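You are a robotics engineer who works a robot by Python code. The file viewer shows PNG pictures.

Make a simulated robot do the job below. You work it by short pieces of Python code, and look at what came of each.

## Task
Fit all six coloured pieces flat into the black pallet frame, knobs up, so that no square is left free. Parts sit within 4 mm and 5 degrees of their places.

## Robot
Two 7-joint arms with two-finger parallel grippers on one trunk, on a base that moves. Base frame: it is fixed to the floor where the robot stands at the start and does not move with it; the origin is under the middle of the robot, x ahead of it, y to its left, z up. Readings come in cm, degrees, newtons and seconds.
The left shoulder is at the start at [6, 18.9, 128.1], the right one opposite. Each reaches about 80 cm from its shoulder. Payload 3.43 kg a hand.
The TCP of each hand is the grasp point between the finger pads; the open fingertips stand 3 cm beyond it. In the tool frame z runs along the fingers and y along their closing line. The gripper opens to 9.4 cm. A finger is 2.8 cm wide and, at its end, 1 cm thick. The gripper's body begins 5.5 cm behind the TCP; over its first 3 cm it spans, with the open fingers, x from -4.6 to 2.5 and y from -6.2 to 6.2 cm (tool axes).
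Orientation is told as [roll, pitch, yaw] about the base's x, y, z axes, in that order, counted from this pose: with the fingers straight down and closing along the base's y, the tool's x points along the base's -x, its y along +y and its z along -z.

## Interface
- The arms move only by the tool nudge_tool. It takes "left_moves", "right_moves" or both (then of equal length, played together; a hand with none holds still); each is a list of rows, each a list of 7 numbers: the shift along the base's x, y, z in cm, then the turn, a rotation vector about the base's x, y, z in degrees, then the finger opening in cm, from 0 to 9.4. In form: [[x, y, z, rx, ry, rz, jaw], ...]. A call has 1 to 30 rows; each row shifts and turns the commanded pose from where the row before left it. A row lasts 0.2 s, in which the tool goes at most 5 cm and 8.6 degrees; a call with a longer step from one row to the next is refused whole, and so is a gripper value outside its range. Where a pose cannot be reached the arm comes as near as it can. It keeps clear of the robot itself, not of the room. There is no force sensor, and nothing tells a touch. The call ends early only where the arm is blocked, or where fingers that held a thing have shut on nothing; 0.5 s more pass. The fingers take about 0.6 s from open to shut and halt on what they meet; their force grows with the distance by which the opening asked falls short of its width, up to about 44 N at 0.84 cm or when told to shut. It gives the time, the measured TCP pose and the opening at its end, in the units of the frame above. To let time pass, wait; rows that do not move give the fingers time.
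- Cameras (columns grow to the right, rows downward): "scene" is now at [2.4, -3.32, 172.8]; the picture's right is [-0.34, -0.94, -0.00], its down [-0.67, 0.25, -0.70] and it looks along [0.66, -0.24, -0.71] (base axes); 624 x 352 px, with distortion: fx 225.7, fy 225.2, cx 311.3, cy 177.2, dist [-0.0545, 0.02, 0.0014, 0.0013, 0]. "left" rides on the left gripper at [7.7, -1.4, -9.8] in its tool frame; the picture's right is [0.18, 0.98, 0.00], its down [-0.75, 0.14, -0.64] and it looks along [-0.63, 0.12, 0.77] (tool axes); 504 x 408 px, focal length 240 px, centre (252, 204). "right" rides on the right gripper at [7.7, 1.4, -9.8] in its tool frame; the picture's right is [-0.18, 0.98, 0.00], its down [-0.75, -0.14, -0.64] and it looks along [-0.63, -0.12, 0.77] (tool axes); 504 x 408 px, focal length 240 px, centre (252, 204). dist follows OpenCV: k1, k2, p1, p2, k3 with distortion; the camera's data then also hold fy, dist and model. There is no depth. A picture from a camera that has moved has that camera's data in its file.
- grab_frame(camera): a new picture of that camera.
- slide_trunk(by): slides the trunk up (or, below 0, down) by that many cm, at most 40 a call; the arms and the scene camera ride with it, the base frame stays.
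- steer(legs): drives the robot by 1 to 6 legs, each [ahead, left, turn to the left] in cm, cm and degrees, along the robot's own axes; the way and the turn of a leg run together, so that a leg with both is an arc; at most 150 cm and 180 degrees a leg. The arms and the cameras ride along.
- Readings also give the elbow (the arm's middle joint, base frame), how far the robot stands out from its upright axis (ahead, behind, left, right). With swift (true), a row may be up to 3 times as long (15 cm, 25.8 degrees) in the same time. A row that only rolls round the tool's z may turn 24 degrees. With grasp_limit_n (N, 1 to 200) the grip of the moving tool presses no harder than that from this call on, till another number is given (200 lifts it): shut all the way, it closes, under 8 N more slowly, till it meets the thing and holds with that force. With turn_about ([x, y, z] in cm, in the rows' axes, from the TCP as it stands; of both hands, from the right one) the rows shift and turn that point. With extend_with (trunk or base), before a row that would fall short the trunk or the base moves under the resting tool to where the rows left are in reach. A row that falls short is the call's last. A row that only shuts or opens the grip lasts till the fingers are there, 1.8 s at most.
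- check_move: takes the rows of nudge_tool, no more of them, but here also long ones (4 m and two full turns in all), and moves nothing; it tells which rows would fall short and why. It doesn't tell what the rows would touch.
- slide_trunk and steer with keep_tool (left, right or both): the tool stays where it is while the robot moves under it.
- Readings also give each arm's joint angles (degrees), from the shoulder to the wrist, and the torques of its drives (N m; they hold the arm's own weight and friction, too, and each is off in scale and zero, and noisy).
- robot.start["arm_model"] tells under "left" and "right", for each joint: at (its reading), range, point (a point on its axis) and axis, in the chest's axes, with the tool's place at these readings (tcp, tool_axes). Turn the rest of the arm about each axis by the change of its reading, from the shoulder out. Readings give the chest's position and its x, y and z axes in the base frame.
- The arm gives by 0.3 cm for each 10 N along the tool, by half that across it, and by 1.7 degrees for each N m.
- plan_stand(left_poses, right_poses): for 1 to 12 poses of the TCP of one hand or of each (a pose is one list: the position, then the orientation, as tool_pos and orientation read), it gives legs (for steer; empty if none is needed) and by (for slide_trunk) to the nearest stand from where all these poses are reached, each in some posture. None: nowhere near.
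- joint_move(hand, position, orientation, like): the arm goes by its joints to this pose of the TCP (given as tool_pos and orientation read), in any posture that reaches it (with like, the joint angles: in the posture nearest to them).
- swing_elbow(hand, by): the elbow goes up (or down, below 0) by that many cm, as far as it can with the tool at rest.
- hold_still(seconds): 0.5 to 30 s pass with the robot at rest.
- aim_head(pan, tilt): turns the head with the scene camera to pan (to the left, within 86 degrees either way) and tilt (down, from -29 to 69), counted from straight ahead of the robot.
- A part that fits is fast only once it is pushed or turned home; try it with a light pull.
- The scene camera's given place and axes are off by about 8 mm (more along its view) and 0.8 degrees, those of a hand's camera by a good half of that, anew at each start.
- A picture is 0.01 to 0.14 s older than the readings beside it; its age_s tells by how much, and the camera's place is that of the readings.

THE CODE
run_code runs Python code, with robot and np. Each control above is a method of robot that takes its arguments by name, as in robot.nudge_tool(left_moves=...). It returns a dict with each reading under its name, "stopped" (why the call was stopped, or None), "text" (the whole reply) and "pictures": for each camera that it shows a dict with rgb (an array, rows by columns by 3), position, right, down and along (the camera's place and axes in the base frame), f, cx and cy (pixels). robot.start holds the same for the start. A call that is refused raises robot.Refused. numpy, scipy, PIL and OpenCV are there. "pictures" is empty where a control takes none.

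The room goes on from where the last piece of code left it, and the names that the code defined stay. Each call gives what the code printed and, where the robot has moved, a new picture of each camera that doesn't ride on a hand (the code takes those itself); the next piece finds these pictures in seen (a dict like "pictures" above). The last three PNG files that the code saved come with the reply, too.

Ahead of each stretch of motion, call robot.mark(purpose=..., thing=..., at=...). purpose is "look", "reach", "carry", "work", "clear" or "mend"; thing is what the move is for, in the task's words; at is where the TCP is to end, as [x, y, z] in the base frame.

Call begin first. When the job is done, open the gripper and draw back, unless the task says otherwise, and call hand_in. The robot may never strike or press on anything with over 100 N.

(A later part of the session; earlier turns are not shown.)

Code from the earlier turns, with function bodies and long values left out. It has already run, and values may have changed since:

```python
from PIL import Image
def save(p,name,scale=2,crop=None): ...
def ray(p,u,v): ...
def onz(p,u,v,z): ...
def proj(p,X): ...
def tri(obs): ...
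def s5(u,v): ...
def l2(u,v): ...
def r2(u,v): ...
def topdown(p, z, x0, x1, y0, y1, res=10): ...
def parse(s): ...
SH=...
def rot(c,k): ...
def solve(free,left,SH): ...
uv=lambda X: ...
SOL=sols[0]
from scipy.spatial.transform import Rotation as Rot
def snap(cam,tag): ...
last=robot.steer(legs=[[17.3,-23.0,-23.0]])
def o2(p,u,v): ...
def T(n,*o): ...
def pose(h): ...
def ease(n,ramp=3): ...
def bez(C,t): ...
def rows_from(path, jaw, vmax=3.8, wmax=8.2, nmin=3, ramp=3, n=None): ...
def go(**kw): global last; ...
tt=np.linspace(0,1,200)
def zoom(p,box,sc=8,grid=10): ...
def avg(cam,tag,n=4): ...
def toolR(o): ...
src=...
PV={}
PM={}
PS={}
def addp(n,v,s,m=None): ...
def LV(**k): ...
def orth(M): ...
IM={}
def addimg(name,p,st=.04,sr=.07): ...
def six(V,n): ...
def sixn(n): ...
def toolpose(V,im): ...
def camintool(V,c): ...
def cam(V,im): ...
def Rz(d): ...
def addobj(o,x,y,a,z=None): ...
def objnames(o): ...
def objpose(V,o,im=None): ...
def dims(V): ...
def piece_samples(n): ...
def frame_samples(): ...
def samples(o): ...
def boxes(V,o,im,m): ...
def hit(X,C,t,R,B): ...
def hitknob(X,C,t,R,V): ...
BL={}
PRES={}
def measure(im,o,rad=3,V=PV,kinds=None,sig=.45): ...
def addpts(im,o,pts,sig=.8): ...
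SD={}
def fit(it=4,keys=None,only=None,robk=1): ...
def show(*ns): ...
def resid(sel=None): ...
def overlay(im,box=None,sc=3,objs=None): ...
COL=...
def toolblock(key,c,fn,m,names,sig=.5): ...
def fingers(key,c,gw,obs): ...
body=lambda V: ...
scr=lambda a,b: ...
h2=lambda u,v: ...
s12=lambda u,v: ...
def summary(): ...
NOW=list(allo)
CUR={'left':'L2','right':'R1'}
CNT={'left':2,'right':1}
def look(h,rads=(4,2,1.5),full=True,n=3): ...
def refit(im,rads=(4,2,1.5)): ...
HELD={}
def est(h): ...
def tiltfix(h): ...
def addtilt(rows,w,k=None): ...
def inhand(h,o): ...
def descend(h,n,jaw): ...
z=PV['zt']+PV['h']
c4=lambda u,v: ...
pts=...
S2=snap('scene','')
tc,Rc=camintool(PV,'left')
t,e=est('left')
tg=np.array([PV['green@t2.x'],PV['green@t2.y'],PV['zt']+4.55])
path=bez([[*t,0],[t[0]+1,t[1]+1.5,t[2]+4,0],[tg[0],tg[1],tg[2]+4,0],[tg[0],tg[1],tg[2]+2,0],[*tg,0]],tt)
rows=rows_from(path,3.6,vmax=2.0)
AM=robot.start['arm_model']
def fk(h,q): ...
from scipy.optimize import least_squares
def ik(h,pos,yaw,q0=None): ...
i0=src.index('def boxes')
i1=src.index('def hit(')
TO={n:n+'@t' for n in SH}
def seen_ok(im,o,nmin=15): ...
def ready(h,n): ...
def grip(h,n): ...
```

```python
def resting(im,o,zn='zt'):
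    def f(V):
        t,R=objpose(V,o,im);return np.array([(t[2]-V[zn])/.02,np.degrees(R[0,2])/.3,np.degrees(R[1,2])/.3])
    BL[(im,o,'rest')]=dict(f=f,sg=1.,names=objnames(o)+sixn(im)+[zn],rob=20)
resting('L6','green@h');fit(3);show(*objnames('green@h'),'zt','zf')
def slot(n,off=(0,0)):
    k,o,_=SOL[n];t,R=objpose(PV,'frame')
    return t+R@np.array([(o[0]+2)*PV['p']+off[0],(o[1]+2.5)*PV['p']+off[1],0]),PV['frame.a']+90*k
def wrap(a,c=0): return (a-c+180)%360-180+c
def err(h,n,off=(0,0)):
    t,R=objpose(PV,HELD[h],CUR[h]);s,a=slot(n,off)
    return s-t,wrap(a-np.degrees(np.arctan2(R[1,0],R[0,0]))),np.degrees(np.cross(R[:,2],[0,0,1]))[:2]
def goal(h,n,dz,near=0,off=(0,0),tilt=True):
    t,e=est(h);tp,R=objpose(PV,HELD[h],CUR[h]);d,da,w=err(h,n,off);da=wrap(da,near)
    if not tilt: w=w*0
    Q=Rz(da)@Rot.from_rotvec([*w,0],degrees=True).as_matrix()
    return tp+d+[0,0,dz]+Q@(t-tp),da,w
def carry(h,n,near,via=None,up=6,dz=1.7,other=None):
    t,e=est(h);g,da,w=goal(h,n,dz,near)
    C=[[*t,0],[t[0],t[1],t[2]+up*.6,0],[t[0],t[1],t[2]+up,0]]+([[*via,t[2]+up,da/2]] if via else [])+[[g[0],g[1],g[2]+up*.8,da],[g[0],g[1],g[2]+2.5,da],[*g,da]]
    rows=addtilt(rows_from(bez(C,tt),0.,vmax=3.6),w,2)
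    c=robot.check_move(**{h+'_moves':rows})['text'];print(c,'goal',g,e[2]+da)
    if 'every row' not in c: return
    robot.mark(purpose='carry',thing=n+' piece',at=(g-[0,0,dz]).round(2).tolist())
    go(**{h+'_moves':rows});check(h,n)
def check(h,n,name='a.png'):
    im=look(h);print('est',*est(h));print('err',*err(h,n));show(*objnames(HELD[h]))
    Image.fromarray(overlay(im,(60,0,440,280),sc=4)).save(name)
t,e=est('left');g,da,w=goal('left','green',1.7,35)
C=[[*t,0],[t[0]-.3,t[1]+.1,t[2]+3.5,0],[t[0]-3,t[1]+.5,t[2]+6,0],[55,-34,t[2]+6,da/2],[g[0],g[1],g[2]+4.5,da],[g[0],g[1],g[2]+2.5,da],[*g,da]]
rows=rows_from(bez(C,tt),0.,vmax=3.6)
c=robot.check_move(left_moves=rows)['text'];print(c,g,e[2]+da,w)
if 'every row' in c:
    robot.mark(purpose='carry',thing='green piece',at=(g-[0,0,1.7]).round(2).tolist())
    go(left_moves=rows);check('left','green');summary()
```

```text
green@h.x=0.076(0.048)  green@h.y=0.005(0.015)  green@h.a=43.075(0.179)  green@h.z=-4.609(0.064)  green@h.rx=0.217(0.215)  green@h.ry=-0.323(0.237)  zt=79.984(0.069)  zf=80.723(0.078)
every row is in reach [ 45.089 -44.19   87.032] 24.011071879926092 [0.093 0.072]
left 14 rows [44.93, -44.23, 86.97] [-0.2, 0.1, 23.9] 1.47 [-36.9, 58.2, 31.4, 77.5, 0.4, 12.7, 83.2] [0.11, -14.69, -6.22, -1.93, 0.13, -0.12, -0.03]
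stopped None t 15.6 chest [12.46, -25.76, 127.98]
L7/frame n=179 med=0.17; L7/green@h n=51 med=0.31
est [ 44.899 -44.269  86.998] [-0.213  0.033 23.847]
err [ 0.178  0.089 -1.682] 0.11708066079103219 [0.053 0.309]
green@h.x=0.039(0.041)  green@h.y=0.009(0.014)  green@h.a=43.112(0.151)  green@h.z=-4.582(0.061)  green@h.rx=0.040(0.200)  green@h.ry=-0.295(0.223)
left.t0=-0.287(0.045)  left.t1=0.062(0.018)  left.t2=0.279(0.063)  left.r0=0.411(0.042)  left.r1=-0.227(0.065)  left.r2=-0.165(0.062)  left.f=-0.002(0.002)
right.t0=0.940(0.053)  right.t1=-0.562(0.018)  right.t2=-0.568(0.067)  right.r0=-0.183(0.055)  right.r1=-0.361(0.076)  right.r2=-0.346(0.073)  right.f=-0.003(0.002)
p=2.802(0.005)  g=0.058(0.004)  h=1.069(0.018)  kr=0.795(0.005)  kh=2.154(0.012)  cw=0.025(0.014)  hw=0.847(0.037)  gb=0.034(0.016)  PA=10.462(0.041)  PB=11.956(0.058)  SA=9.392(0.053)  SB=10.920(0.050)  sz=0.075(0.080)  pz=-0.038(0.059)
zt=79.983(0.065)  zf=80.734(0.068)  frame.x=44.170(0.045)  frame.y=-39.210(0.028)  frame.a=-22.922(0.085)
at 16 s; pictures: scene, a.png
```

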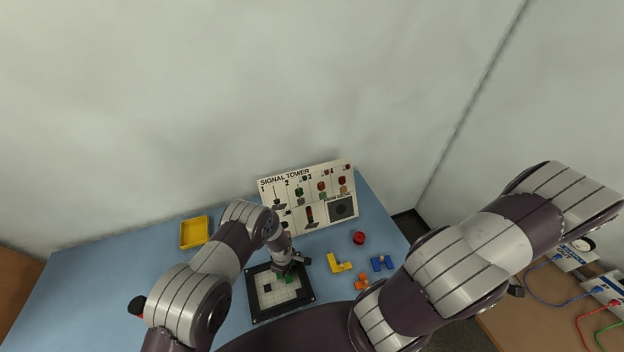

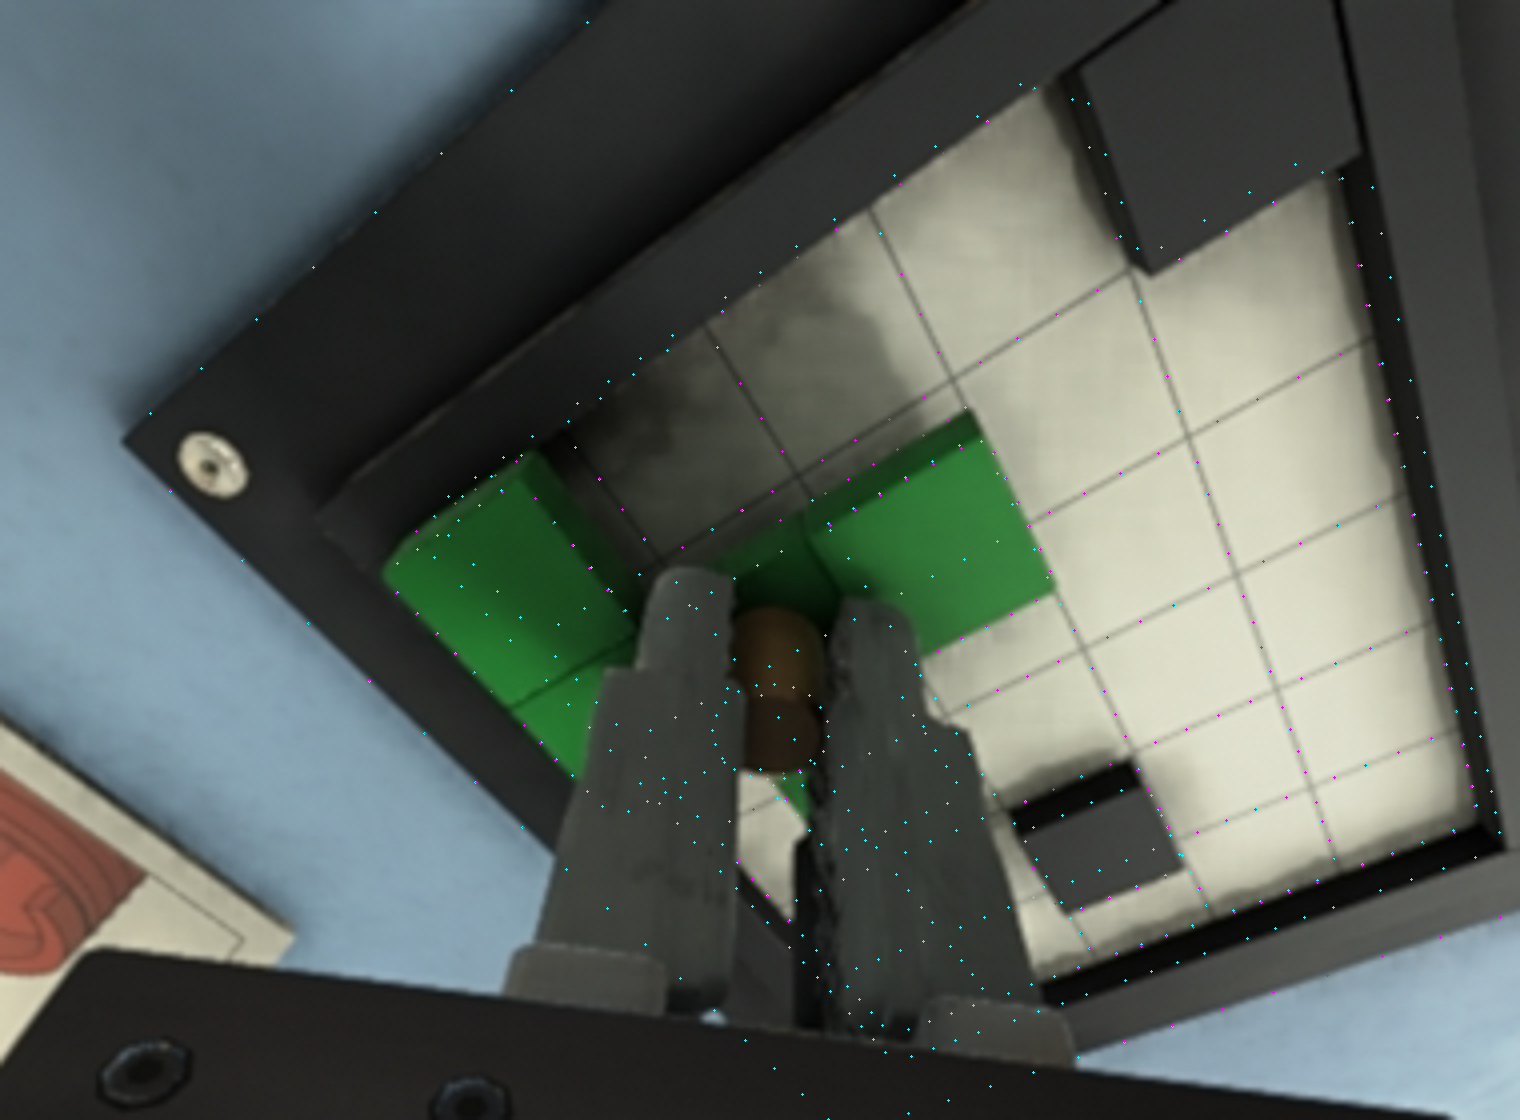

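```python
def rehold(h,k=1.):
    o=HELD[h];o2=o.split('@')[0]+'@h'+str(CNT[h]+1);A=objnames(o);Bn=objnames(o2)
    for a,b in zip(A,Bn): addp(b,PV[a],20)
    s=np.array([.04,.02,.4,.02,.3,.5])*k
    BL[('link',o2)]=dict(f=lambda V:np.array([V[a]-V[b] for a,b in zip(A,Bn)])/s,sg=1.,names=A+Bn,rob=3)
    NOW[NOW.index(o)]=o2;HELD[h]=o2
def ferr(h,n,off=(0,0)):
    d,da,w=err(h,n,off);return Rz(-PV['frame.a'])@d,round(da,2),w
def check(h,n,name='a.png',off=(0,0)):
    rehold(h);im=look(h);print('est',*est(h));e=ferr(h,n,off);print('to go (frame axes)',*e);show(*objnames(HELD[h]))
    Image.fromarray(overlay(im,(60,0,440,280),sc=4)).save(name)
    return seen_ok(im,HELD[h]) and seen_ok(im,'frame'),e
def lower(h,n,dz,nrow,off=(0,0),gain=1.,tilt=False,purpose='carry'):
    t,e=est(h);g,da,w=goal(h,n,dz,0,off,tilt);d=g-t;d[:2]*=gain;da*=gain
    fz=np.diff(ease(nrow,2));fx=np.zeros(nrow);fx[:2]=[.6,.4]
    rows=[[float(x) for x in (d[0]*a,d[1]*a,d[2]*b,w[0]*a,w[1]*a,da*a,0.)] for a,b in zip(fx,fz)]
    robot.mark(purpose=purpose,thing=n+' piece',at=(g-[0,0,dz]).round(2).tolist());print('goal',g,e[2]+da)
    go(**{h+'_moves':rows})
lower('left','green',1.05,2,tilt=True)
ok,e=check('left','green')
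if ok and np.abs(e[0][:2]).max()<.07 and abs(e[1])<.5:
    lower('left','green',0.0,3,gain=.7);ok,e=check('left','green','b.png')
```

```text
goal [ 45.102 -44.185  86.366] 23.96431690006059
left 2 rows [45.08, -44.15, 86.24] [-0.1, 0.1, 23.8] 1.47 [-36.5, 59.4, 31.3, 76.6, 0.3, 12.4, 82.9] [0.34, -15.16, -6.42, -2.23, 0.15, -0.1, -0.05]
stopped None t 16.4 chest [12.45, -25.77, 127.98]
L8/frame n=174 med=0.12; L8/green@h8 n=50 med=0.28
est [ 45.088 -44.145  86.315] [-0.114  0.088 23.8  ]
to go (frame axes) [ 0.057 -0.041 -1.023] 0.15 [0.539 0.338]
green@h8.x=0.030(0.041)  green@h8.y=0.027(0.015)  green@h8.a=43.147(0.183)  green@h8.z=-4.574(0.061)  green@h8.rx=-0.515(0.295)  green@h8.ry=-0.180(0.395)
goal [ 45.124 -44.205  85.293] 23.90216488707257
left 3 rows [45.22, -44.18, 85.31] [-0.1, 0.1, 24.2] 1.47 [-36.4, 61.4, 31.0, 74.9, 1.3, 12.4, 82.3] [-0.25, -14.16, -5.69, -2.04, 0.49, -0.06, -0.11]
stopped None t 17.3 chest [12.45, -25.76, 127.98]
L9/frame n=166 med=0.15; L9/green@h9 n=46 med=0.09
est [ 45.172 -44.187  85.361] [-0.164  0.2   24.235]
to go (frame axes) [-0.064 -0.012 -0.043] -0.03 [0.638 0.277]
green@h9.x=0.040(0.040)  green@h9.y=-0.002(0.014)  green@h9.a=42.888(0.171)  green@h9.z=-4.594(0.061)  green@h9.rx=-0.532(0.303)  green@h9.ry=-0.190(0.419)
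at 17 s; pictures: scene, a.png, b.png
```

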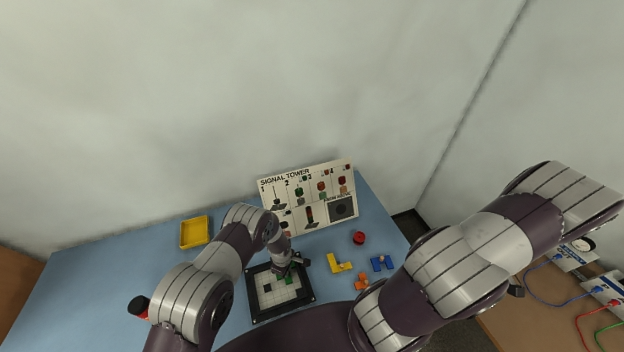

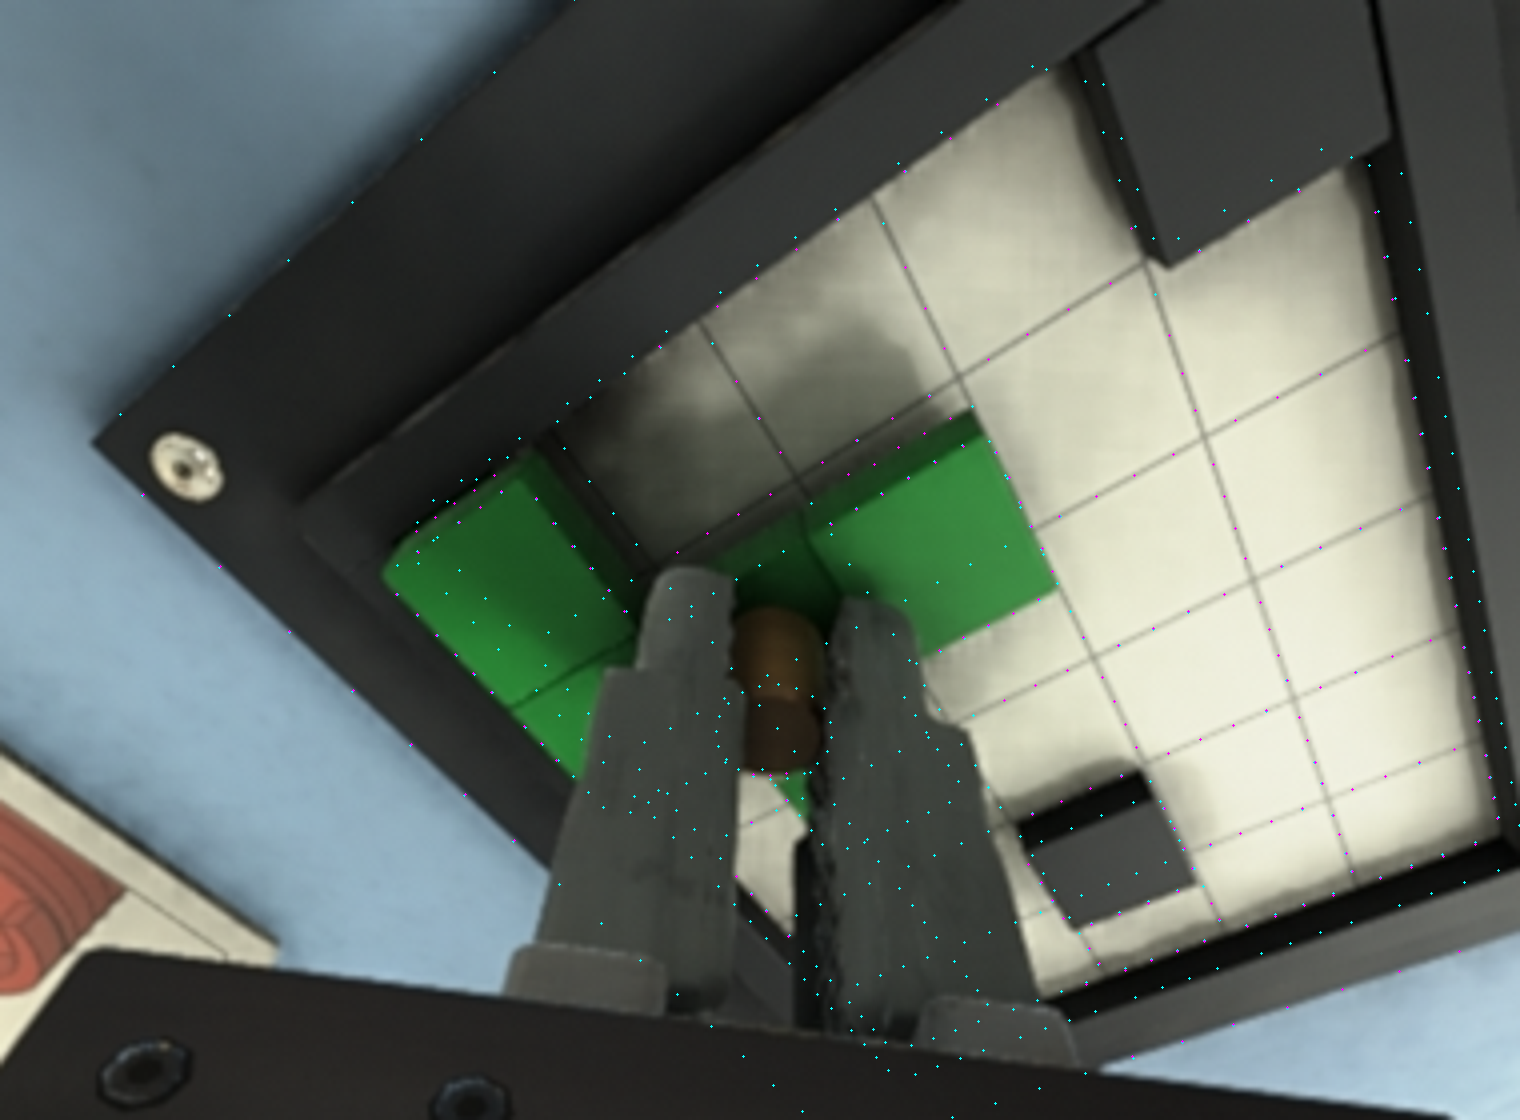

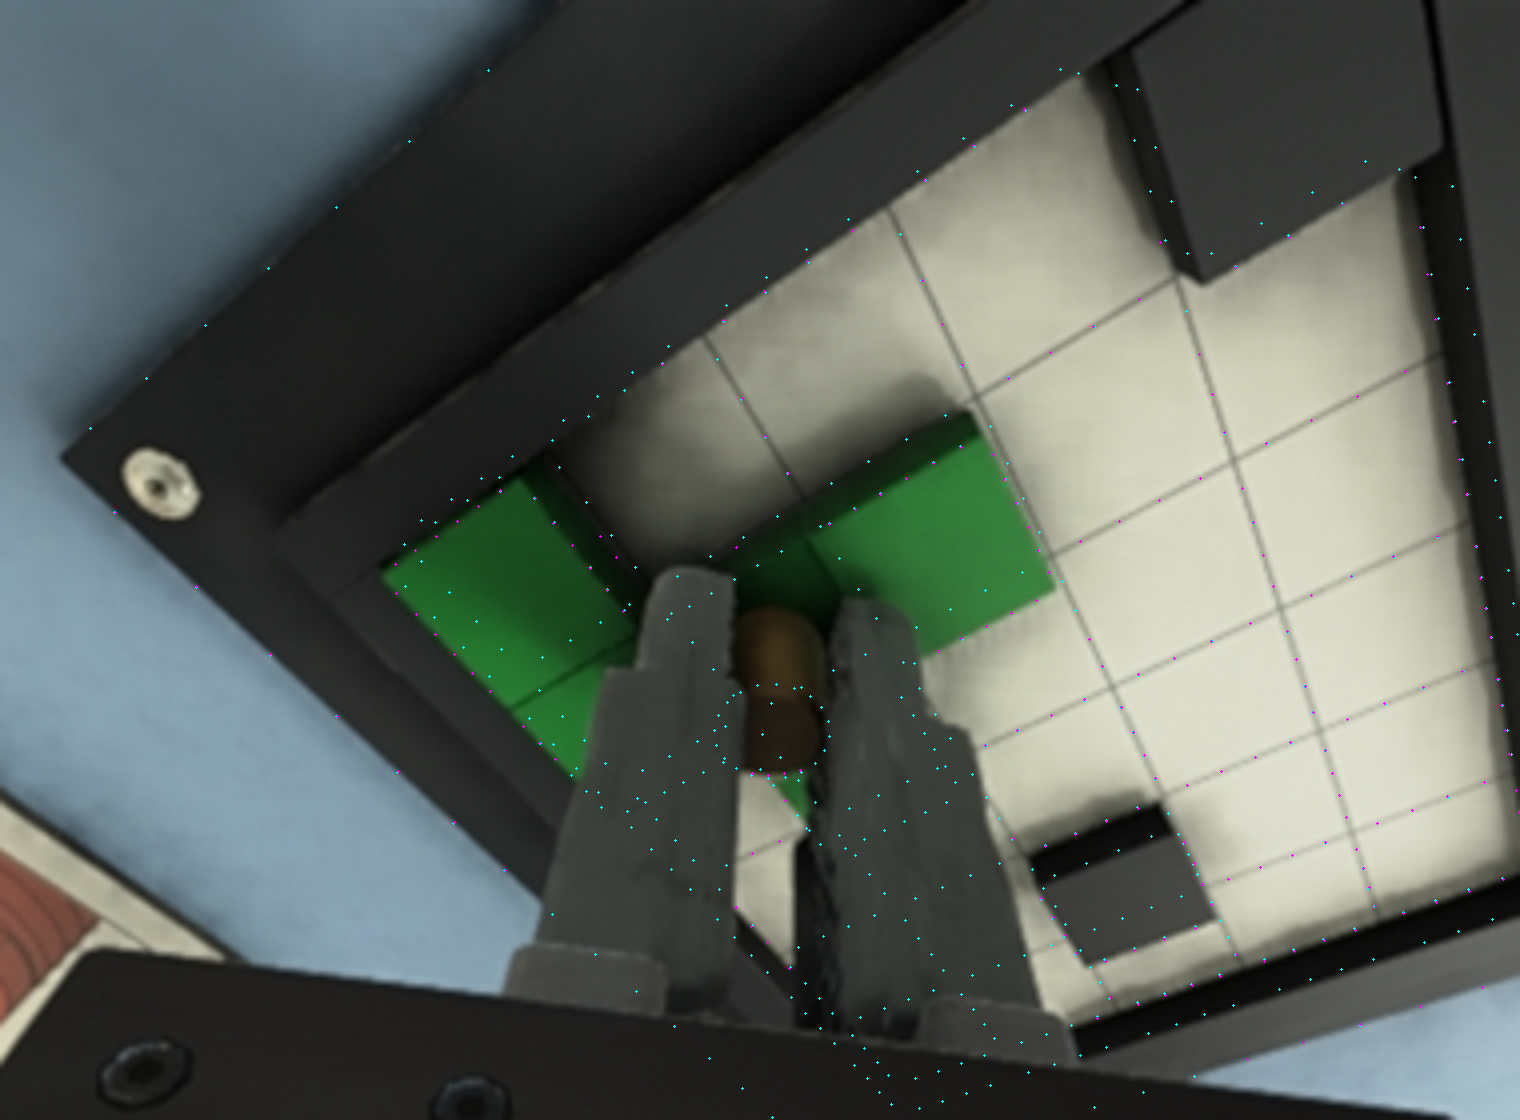

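```python
def scene_ok(n):
    p=snap('scene','');addimg('Sx',p);q=cam(PV,'Sx');t,R=objpose(PV,TO[n])
    u=proj(q,np.array([[a*2.8,b*2.8,1] for a,b in SH[n] if (a,b)!=(0,0)])@R.T+t)
    c=p['F'][np.clip(u[:,1].round().astype(int),0,351),u[:,0].round().astype(int)];k=np.array(COL[n],float)
    s=c@k/np.linalg.norm(c,axis=1)/np.linalg.norm(k);print('scene colour match',n,s);return (s>.95).sum()>=len(s)-1
def release(h,n,jaw=3.4):
    t,R=objpose(PV,HELD[h],CUR[h]);addobj(n+'@p',t[0],t[1],np.degrees(np.arctan2(R[1,0],R[0,0])))
    for k,s in (('.x',.1),('.y',.1),('.a',1.)): PS[n+'@p'+k]=s
    robot.mark(purpose='clear',thing=n+' piece',at=(est(h)[0]+[0,0,4]).round(2).tolist())
    go(**{h+'_moves':[[0,0,0,0,0,0,jaw]]})
    NOW.remove(HELD.pop(h));NOW.append(n+'@p')
def hop(t,g,da,up,via=None,lift=3.0,drop=3.0):
    # straight up, smooth arc, straight down
    a=np.array([*t,0.]);b=np.array([*g,da]);Z=np.array([0,0,1.,0]);zt=max(t[2],g[2])+up
    C=[a+lift*Z,[a[0],a[1],zt,0]]+([[*via,zt,da/2]] if via else [])+[[b[0],b[1],zt,da],b+drop*Z]
    s=np.linspace(0,1,20)[:,None]
    return np.vstack([(a+s*lift*Z)[:-1],bez(C,tt),(b+(1-s)*drop*Z)[1:]])
def reach_rows(h,n,yaw,via=None,up=7.5,jaw=3.4,**k):
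    t,e=est(h);o=TO[n];g=np.array([PV[o+'.x'],PV[o+'.y'],PV['zt']+4.6])
    rows=addtilt(rows_from(hop(t,g,yaw-e[2],up,via),jaw,vmax=3.2,ramp=3.5,**k),tiltfix(h))
    c=robot.check_move(**{h+'_moves':rows})['text'];print(c);assert 'every row' in c
    return rows,g
assert scene_ok('purple')
rows,g=reach_rows('left','purple',-2.)
print(np.cumsum(np.array(rows)[:,[0,1,2,5]],0))
release('left','green')
robot.mark(purpose='reach',thing='purple piece',at=g.round(2).tolist())
go(left_moves=rows)
if ready('left','purple'):
    grip('left','purple');resting(CUR['left'],HELD['left']);fit(2);show(*objnames(HELD['left']))
summary()
```

```text
scene colour match purple [0.923 0.925 0.945 0.929]
Traceback (most recent call last):
  File "code18", line 24, in <module>
    assert scene_ok('purple')
           ~~~~~~~~^^^^^^^^^^
AssertionError
at 17 s; pictures: none, as the robot has not moved
```

```python
PRES['Sx']=[o for o in NOW if '@h' not in o]
Image.fromarray(overlay('Sx',(170,210,410,335),sc=6,objs=[o for o in PRES['Sx'] if o!='frame'])).save('a.png')
q=cam(PV,'Sx');SC={}
for n in SH:
    t,R=objpose(PV,TO[n]);u=proj(q,np.array([[a*2.8,b*2.8,1] for a,b in SH[n] if (a,b)!=(0,0)])@R.T+t)
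    c=IM['Sx']['F'][u[:,1].round().astype(int),u[:,0].round().astype(int)];SC[n]=np.median(c,0);print(n,c.tolist())
```

```text
red [[91.0, 91.0, 82.0], [71.0, 70.0, 61.0], [120.0, 119.0, 106.0], [107.0, 107.0, 96.0]]
purple [[114.0, 113.0, 102.0], [97.0, 96.0, 88.0], [34.0, 27.0, 29.0], [48.0, 46.0, 43.0]]
green [[49.0, 44.0, 41.0], [118.0, 118.0, 108.0], [38.0, 31.0, 32.0], [49.0, 43.0, 44.0]]
yellow [[162.0, 128.0, 11.0], [172.0, 137.0, 13.0], [165.0, 129.0, 11.0], [161.0, 125.0, 11.0]]
orange [[160.0, 71.0, 18.0], [162.0, 71.0, 16.0]]
blue [[25.0, 53.0, 105.0], [26.0, 51.0, 101.0], [26.0, 55.0, 108.0], [26.0, 55.0, 109.0]]
at 17 s; pictures: a.png
```

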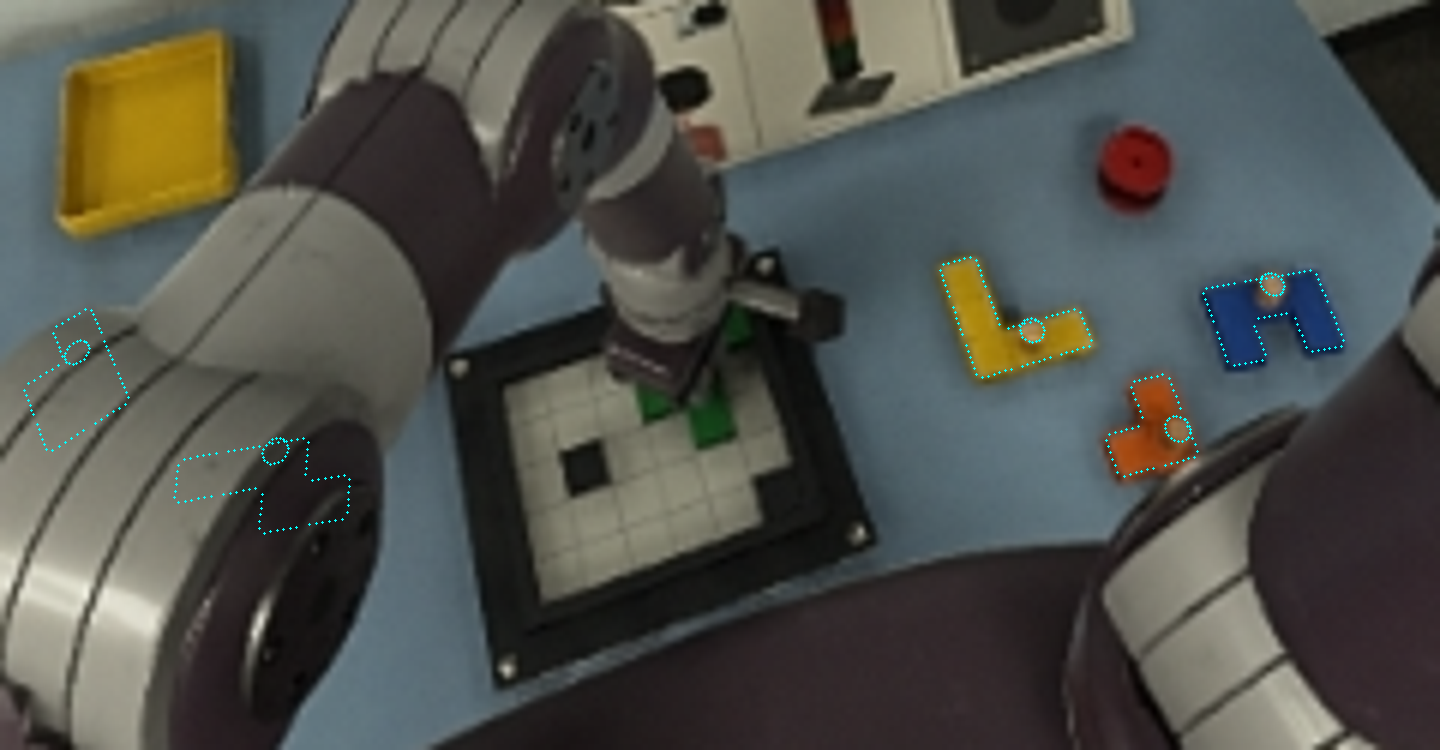

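```python
def reach_rows(h,n,yaw,via=None,up=4,jaw=3.4,hov=3.5,**k):
    t,e=est(h);o=TO[n];g=np.array([PV[o+'.x'],PV[o+'.y'],PV['zt']+4.6])
    rows=addtilt(rows_from(hop(t,g+[0,0,hov],yaw-wrap(e[2],YAW[h]),up,via,drop=.5),jaw,vmax=3.4,ramp=3,**k),tiltfix(h))
    c=robot.check_move(**{h+'_moves':rows})['text'];print(c);assert 'every row' in c
    YAW[h]=yaw
    return rows,g
YAW={'left':24,'right':-23}
def pick(h,n,jaw=3.4):
    im=look(h);Image.fromarray(overlay(im,sc=2)).save('c.png')
    if not seen_ok(im,TO[n],25): print('NOT SEEN');return False
    t,e=est(h);o=TO[n];g=np.array([PV[o+'.x'],PV[o+'.y'],PV['zt']+4.6]);d=g-t;w=tiltfix(h)*.6;print('est',t,e,'goal',g)
    fz=np.diff(ease(4,2));fx=[.5,.5,0,0]
    go(**{h+'_moves':[[float(x) for x in (d[0]*a,d[1]*a,d[2]*b,w[0]*a,w[1]*a,0,jaw)] for a,b in zip(fx,fz)]})
    if not ready(h,n): print('NOT READY');return False
    grip(h,n);resting(CUR[h],HELD[h]);fit(2);show(*objnames(HELD[h]));return 1.2<last[h+'_grip_width']<1.7
rows,g=reach_rows('left','purple',-2.)
print(np.cumsum(np.array(rows)[:,[0,1,2,5]],0))
release('left','green')
robot.mark(purpose='reach',thing='purple piece',at=g.round(2).tolist())
go(left_moves=rows)
print(pick('left','purple'))
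summary()
```

```text
every row is in reach
[[  0.      0.      0.634   0.   ]
 [  0.      0.      2.325   0.   ]
 [  0.747   1.23    4.338  -1.396]
 [  2.338   3.847   5.137  -4.367]
 [  3.971   6.534   5.54   -7.417]
 [  5.613   9.238   5.746 -10.487]
 [  7.26   11.947   5.805 -13.562]
 [  8.906  14.656   5.731 -16.637]
 [ 10.548  17.358   5.504 -19.705]
 [ 12.177  20.04    5.055 -22.748]
 [ 13.49   22.201   4.31  -25.202]
 [ 14.043  23.11    3.234 -26.234]
 [ 14.043  23.111   2.706 -26.235]]
left 1 rows [45.08, -44.24, 85.25] [0.0, 0.1, 24.2] 3.37 [-36.5, 61.5, 31.0, 74.9, 1.2, 12.4, 82.4] [0.08, -15.08, -6.38, -1.98, 0.09, -0.01, 0.01]
stopped None t 18.0 chest [12.46, -25.76, 127.98]
left 13 rows [59.31, -21.23, 88.0] [0.2, 0.2, -2.1] 3.37 [5.5, 51.8, 36.5, 83.8, -1.1, 8.2, 16.4] [0.15, -14.42, -6.0, -1.5, 0.19, -0.02, -0.06]
stopped None t 20.9 chest [12.6, -25.43, 128.06]
L10/purple@t n=62 med=0.24
est [ 59.287 -21.089  88.02 ] [ 0.298  0.197 -2.088] goal [ 59.225 -21.111  84.577]
left 4 rows [59.09, -21.03, 84.56] [0.0, 0.1, -2.1] 3.37 [5.6, 58.2, 36.6, 79.0, -0.6, 6.2, 15.8] [0.66, -14.21, -5.53, -1.33, 0.17, -0.03, -0.03]
stopped None t 22.1 chest [12.59, -25.43, 128.06]
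L11/purple@t n=41 med=0.20
est [ 59.137 -21.023  84.631] [ 0.113  0.017 -2.077] piece in hand (array([ 0.074, -0.092, -4.663]), np.float64(-30.012022183749533), array([-0.113, -0.017]))
left 1 rows [59.27, -21.15, 84.61] [0.1, 0.1, -2.0] 1.49 [5.7, 58.4, 36.1, 79.2, 1.2, 6.4, 13.9] [0.44, -13.82, -6.15, -1.94, 0.08, 0.08, 0.01]
stopped None t 23.7 chest [12.59, -25.43, 128.06]
L12/purple@h n=43 med=0.11
purple@h.x=0.039(0.046)  purple@h.y=0.029(0.021)  purple@h.a=-30.173(0.146)  purple@h.z=-4.659(0.058)  purple@h.rx=0.131(0.307)  purple@h.ry=-0.327(0.374)
est [ 59.235 -20.999  84.64 ] [ 0.062  0.088 -1.992]
purple@h.x=0.036(0.040)  purple@h.y=0.028(0.017)  purple@h.a=-30.197(0.135)  purple@h.z=-4.658(0.052)  purple@h.rx=0.102(0.198)  purple@h.ry=-0.238(0.226)
True
left.t0=-0.290(0.039)  left.t1=0.065(0.017)  left.t2=0.271(0.053)  left.r0=0.427(0.038)  left.r1=-0.175(0.057)  left.r2=-0.161(0.055)  left.f=-0.001(0.002)
right.t0=0.937(0.048)  right.t1=-0.564(0.017)  right.t2=-0.567(0.057)  right.r0=-0.188(0.054)  right.r1=-0.362(0.072)  right.r2=-0.348(0.072)  right.f=-0.003(0.002)
p=2.803(0.004)  g=0.064(0.003)  h=1.078(0.017)  kr=0.790(0.004)  kh=2.126(0.009)  cw=0.009(0.009)  hw=0.845(0.027)  gb=0.024(0.011)  PA=10.467(0.033)  PB=11.954(0.057)  SA=9.388(0.053)  SB=10.913(0.049)  sz=0.073(0.080)  pz=-0.054(0.047)
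zt=79.971(0.051)  zf=80.726(0.054)  frame.x=44.186(0.037)  frame.y=-39.221(0.023)  frame.a=-22.917(0.070)
at 24 s; pictures: scene, c.png, a.png, b.png
```

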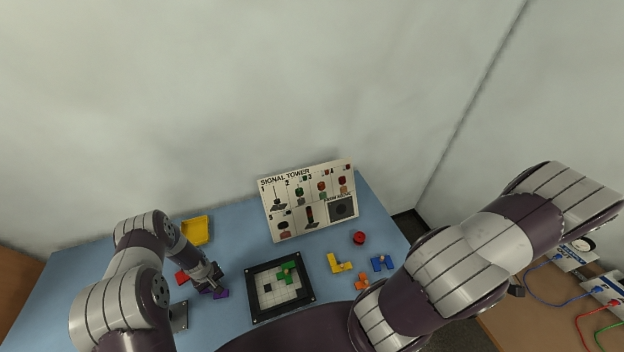

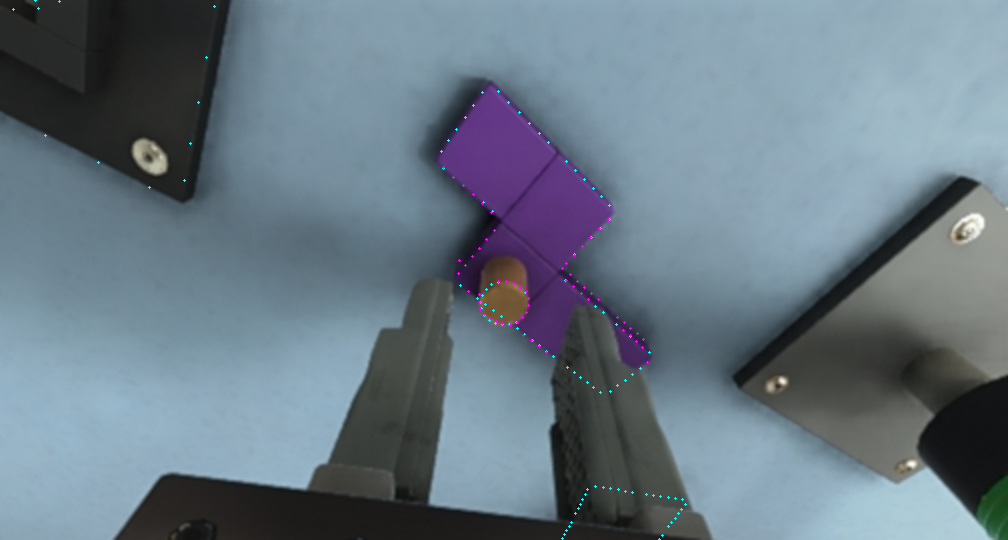

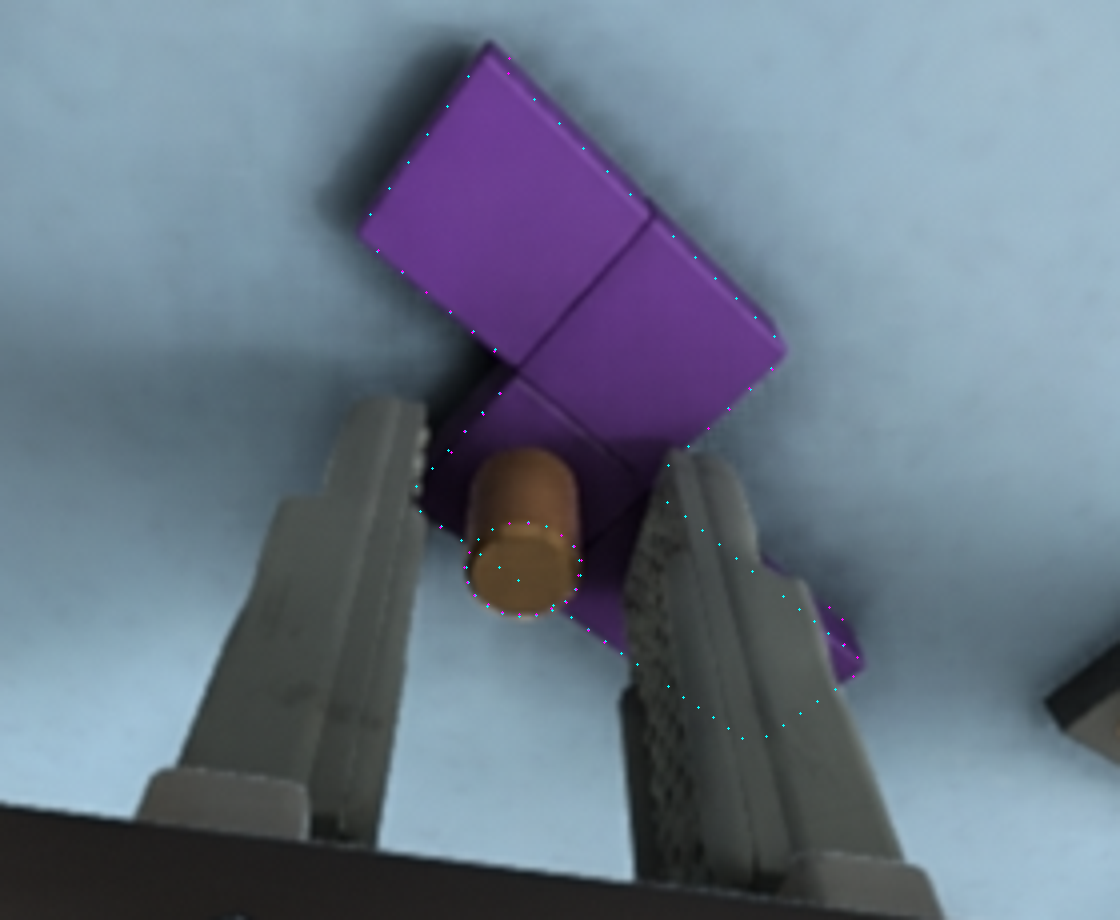

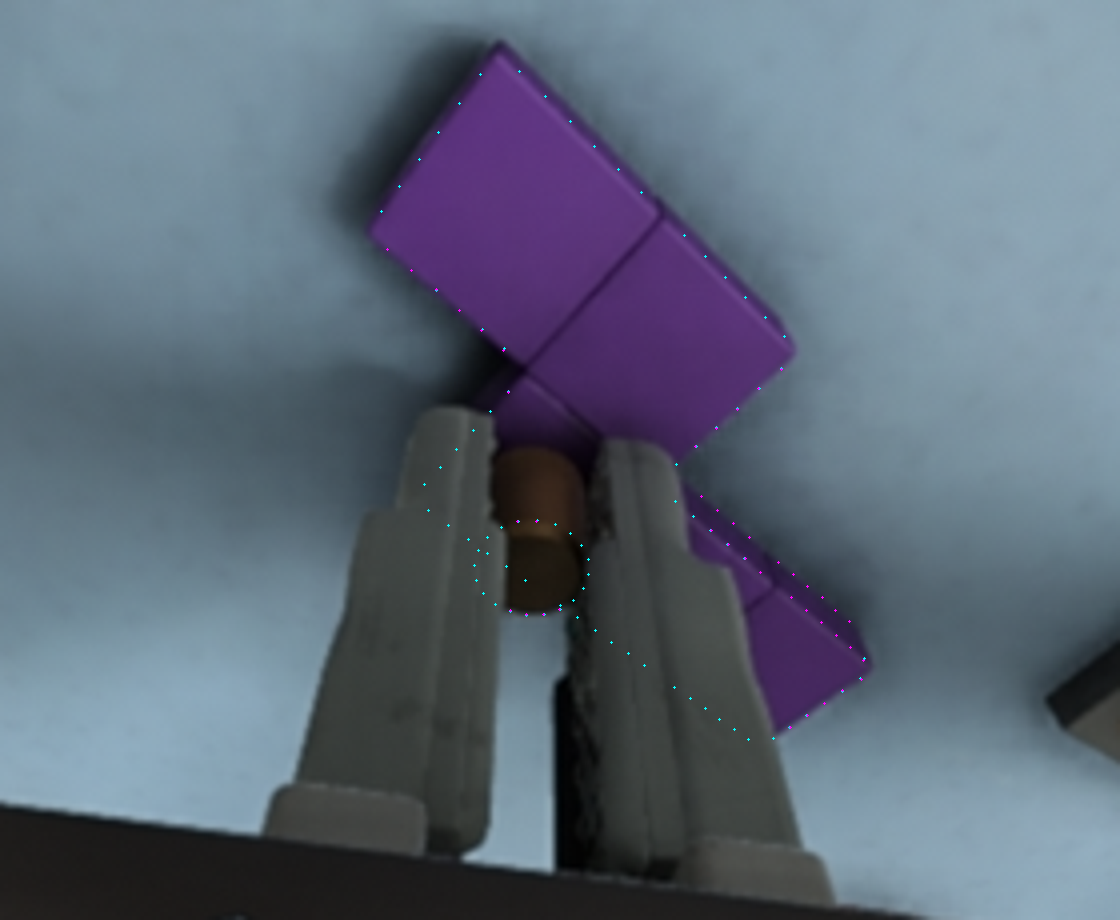

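```python
def carry(h,n,near,via=None,up=4.5,dz=1.8,off=(0,0),lift=2.5,drop=1.5,other={}):
    t,e=est(h);g,da,w=goal(h,n,dz,near,off)
    rows=rows_from(hop(t,g,da,up,via,lift,drop),0.,vmax=3.2,wmax=8.4)
    rows=addtilt(rows,w*.6,2)
    c=robot.check_move(**{h+'_moves':rows})['text'];print(c,'goal',g,e[2]+da,len(rows))
    assert 'every row' in c
    robot.mark(purpose='carry',thing=n+' piece',at=(g-[0,0,dz]).round(2).tolist())
    go(**{h+'_moves':rows});YAW[h]+=da
    return check(h,n,off=off)
ok,e=carry('left','purple',-171);print(ok);summary()
def placed():
    for o in NOW:
        if '@p' in o:
            s,a=slot(o.split('@')[0]);print(o,(Rz(-PV['frame.a'])@(objpose(PV,o)[0]-s))[:2],round(wrap(PV[o+'.a']-a),2),'sd',round(SD[o+'.x'],3))
placed()
```

```text
every row is in reach goal [ 39.582 -35.726  87.185] -172.71934894052438 25
left 25 rows [39.43, -35.76, 87.17] [-0.1, 0.0, -172.6] 1.49 [-37.8, 39.1, 58.2, 82.6, -42.3, -0.1, -69.7] [0.21, -11.97, -5.46, -0.57, 0.17, 0.09, 0.03]
stopped None t 29.2 chest [12.31, -25.8, 127.78]
L13/frame n=94 med=0.14; L13/yellow@t n=62 med=0.13; L13/green@p n=87 med=0.23; L13/purple@h13 n=39 med=0.16
est [ 39.406 -35.775  87.203] [  -0.056    0.024 -172.608]
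to go (frame axes) [ 0.125  0.059 -1.766] 0.08 [ 0.652 -0.573]
purple@h13.x=0.024(0.031)  purple@h13.y=0.000(0.017)  purple@h13.a=-30.343(0.139)  purple@h13.z=-4.653(0.051)  purple@h13.rx=0.629(0.274)  purple@h13.ry=-0.676(0.311)
True
left.t0=-0.245(0.028)  left.t1=0.060(0.015)  left.t2=0.227(0.048)  left.r0=0.440(0.035)  left.r1=-0.187(0.052)  left.r2=-0.177(0.051)  left.f=-0.002(0.001)
right.t0=0.989(0.035)  right.t1=-0.558(0.016)  right.t2=-0.617(0.051)  right.r0=-0.182(0.053)  right.r1=-0.375(0.069)  right.r2=-0.331(0.070)  right.f=-0.002(0.002)
p=2.803(0.004)  g=0.060(0.003)  h=1.095(0.014)  kr=0.791(0.004)  kh=2.132(0.008)  cw=0.003(0.008)  hw=0.827(0.026)  gb=0.016(0.010)  PA=10.474(0.028)  PB=11.969(0.036)  SA=9.388(0.053)  SB=10.914(0.049)  sz=0.064(0.080)  pz=-0.081(0.037)
zt=79.989(0.047)  zf=80.784(0.048)  frame.x=44.141(0.020)  frame.y=-39.239(0.018)  frame.a=-22.876(0.061)
green@p [ 0.023 -0.014] 0.23 sd 0.022
at 29 s; pictures: scene, a.png
```

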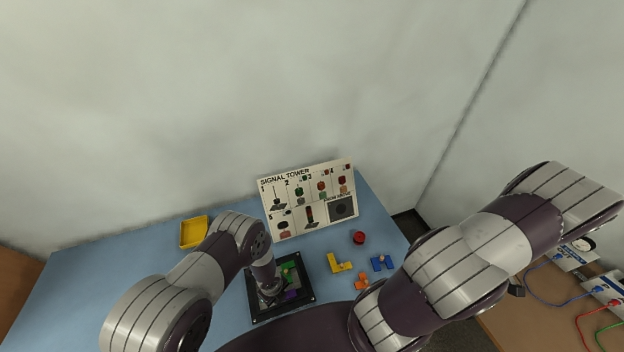

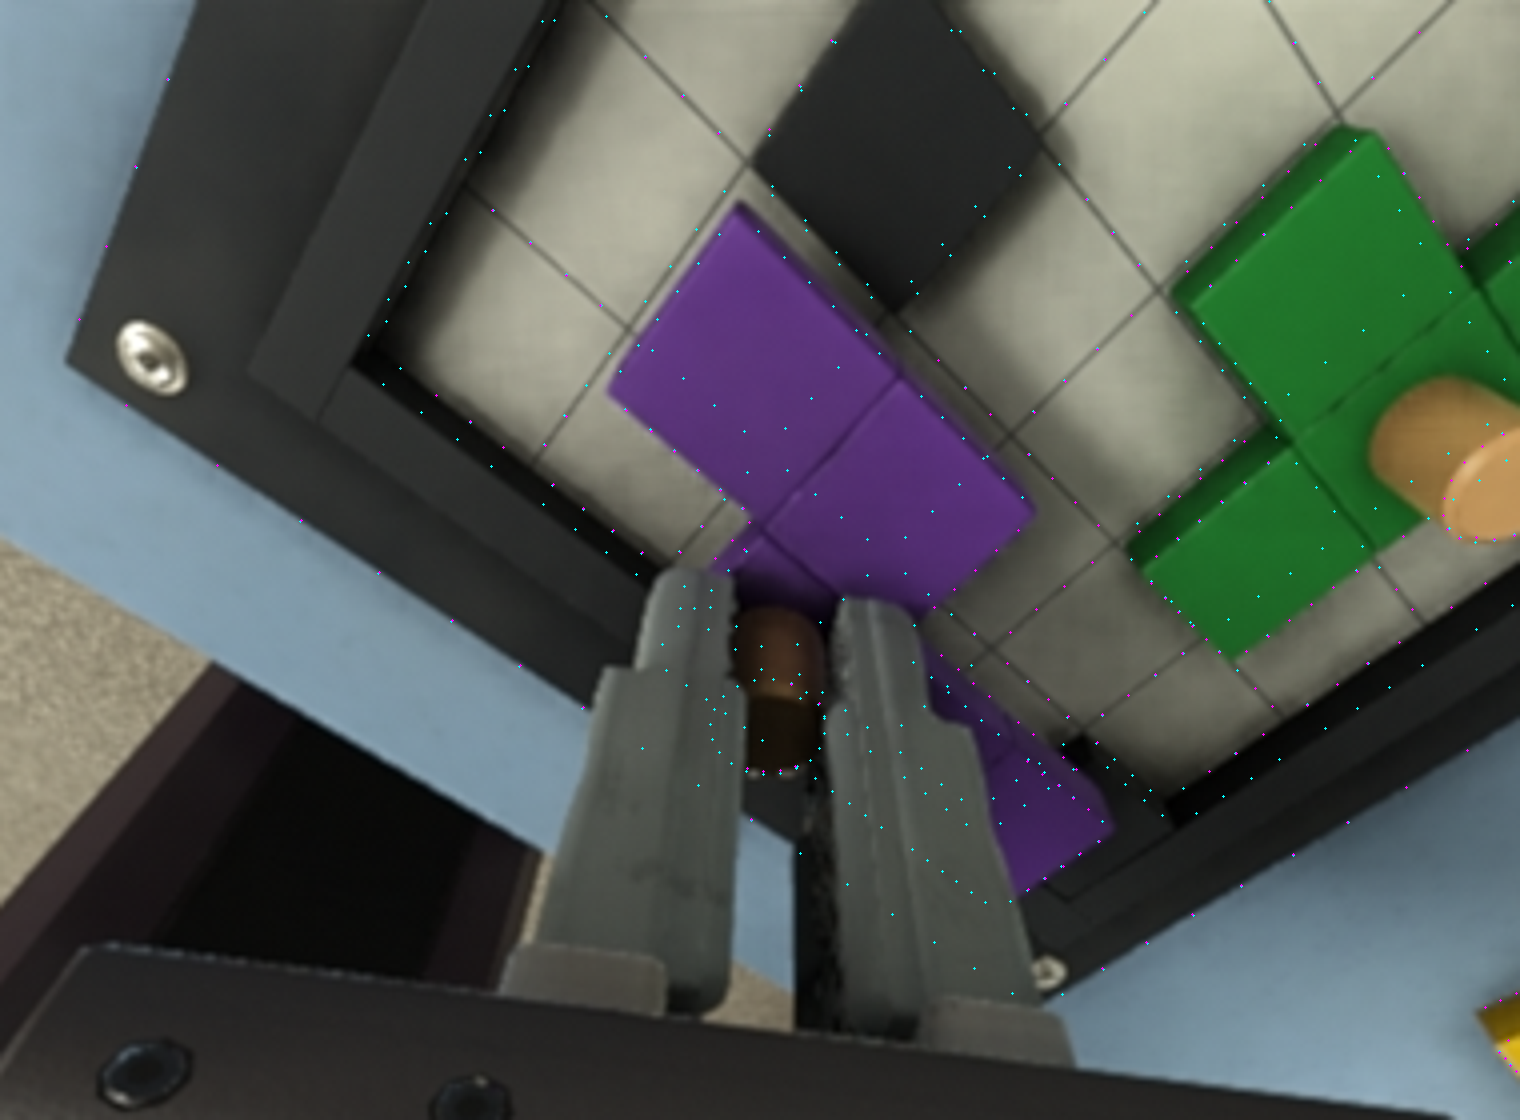

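```python
lower('left','purple',1.2,2)
ok,e=check('left','purple')
if ok and np.abs(e[0][:2]).max()<.07 and abs(e[1])<.5:
    lower('left','purple',0.02,3,gain=.4);ok,e=check('left','purple','b.png')
```

```text
goal [ 39.544 -35.77   86.637] -172.5308226982865
left 2 rows [39.59, -35.72, 86.57] [-0.1, 0.0, -172.6] 1.49 [-37.6, 40.2, 58.6, 81.1, -42.4, -0.1, -69.7] [0.32, -12.34, -5.26, -1.16, 0.13, 0.01, -0.06]
stopped None t 29.8 chest [12.32, -25.81, 127.78]
L14/frame n=91 med=0.14; L14/yellow@t n=56 med=0.14; L14/green@p n=82 med=0.21; L14/purple@h14 n=36 med=0.18
est [ 39.522 -35.76   86.593] [  -0.093    0.002 -172.606]
to go (frame axes) [ 0.027  0.017 -1.13 ] 0.05 [ 0.923 -0.47 ]
purple@h14.x=0.034(0.029)  purple@h14.y=0.008(0.017)  purple@h14.a=-30.338(0.140)  purple@h14.z=-4.678(0.052)  purple@h14.rx=0.948(0.293)  purple@h14.ry=-0.588(0.321)
goal [ 39.553 -35.755  85.483] -172.58360906924025
left 3 rows [39.6, -35.85, 85.48] [-0.1, 0.0, -172.6] 1.49 [-37.6, 42.2, 59.7, 78.1, -42.5, 0.0, -69.7] [0.69, -11.89, -4.77, -1.18, 0.1, -0.02, -0.03]
stopped None t 30.8 chest [12.3, -25.81, 127.78]
L15/frame n=85 med=0.11; L15/yellow@t n=42 med=0.10; L15/green@p n=77 med=0.19; L15/purple@h15 n=46 med=0.28
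est [ 39.578 -35.832  85.46 ] [  -0.082    0.014 -172.6  ]
to go (frame axes) [-0.07   0.085  0.037] -0.24 [ 1.211 -0.21 ]
purple@h15.x=0.033(0.025)  purple@h15.y=0.032(0.016)  purple@h15.a=-30.056(0.122)  purple@h15.z=-4.708(0.051)  purple@h15.rx=1.256(0.293)  purple@h15.ry=-0.378(0.329)
at 31 s; pictures: scene, a.png, b.png
```

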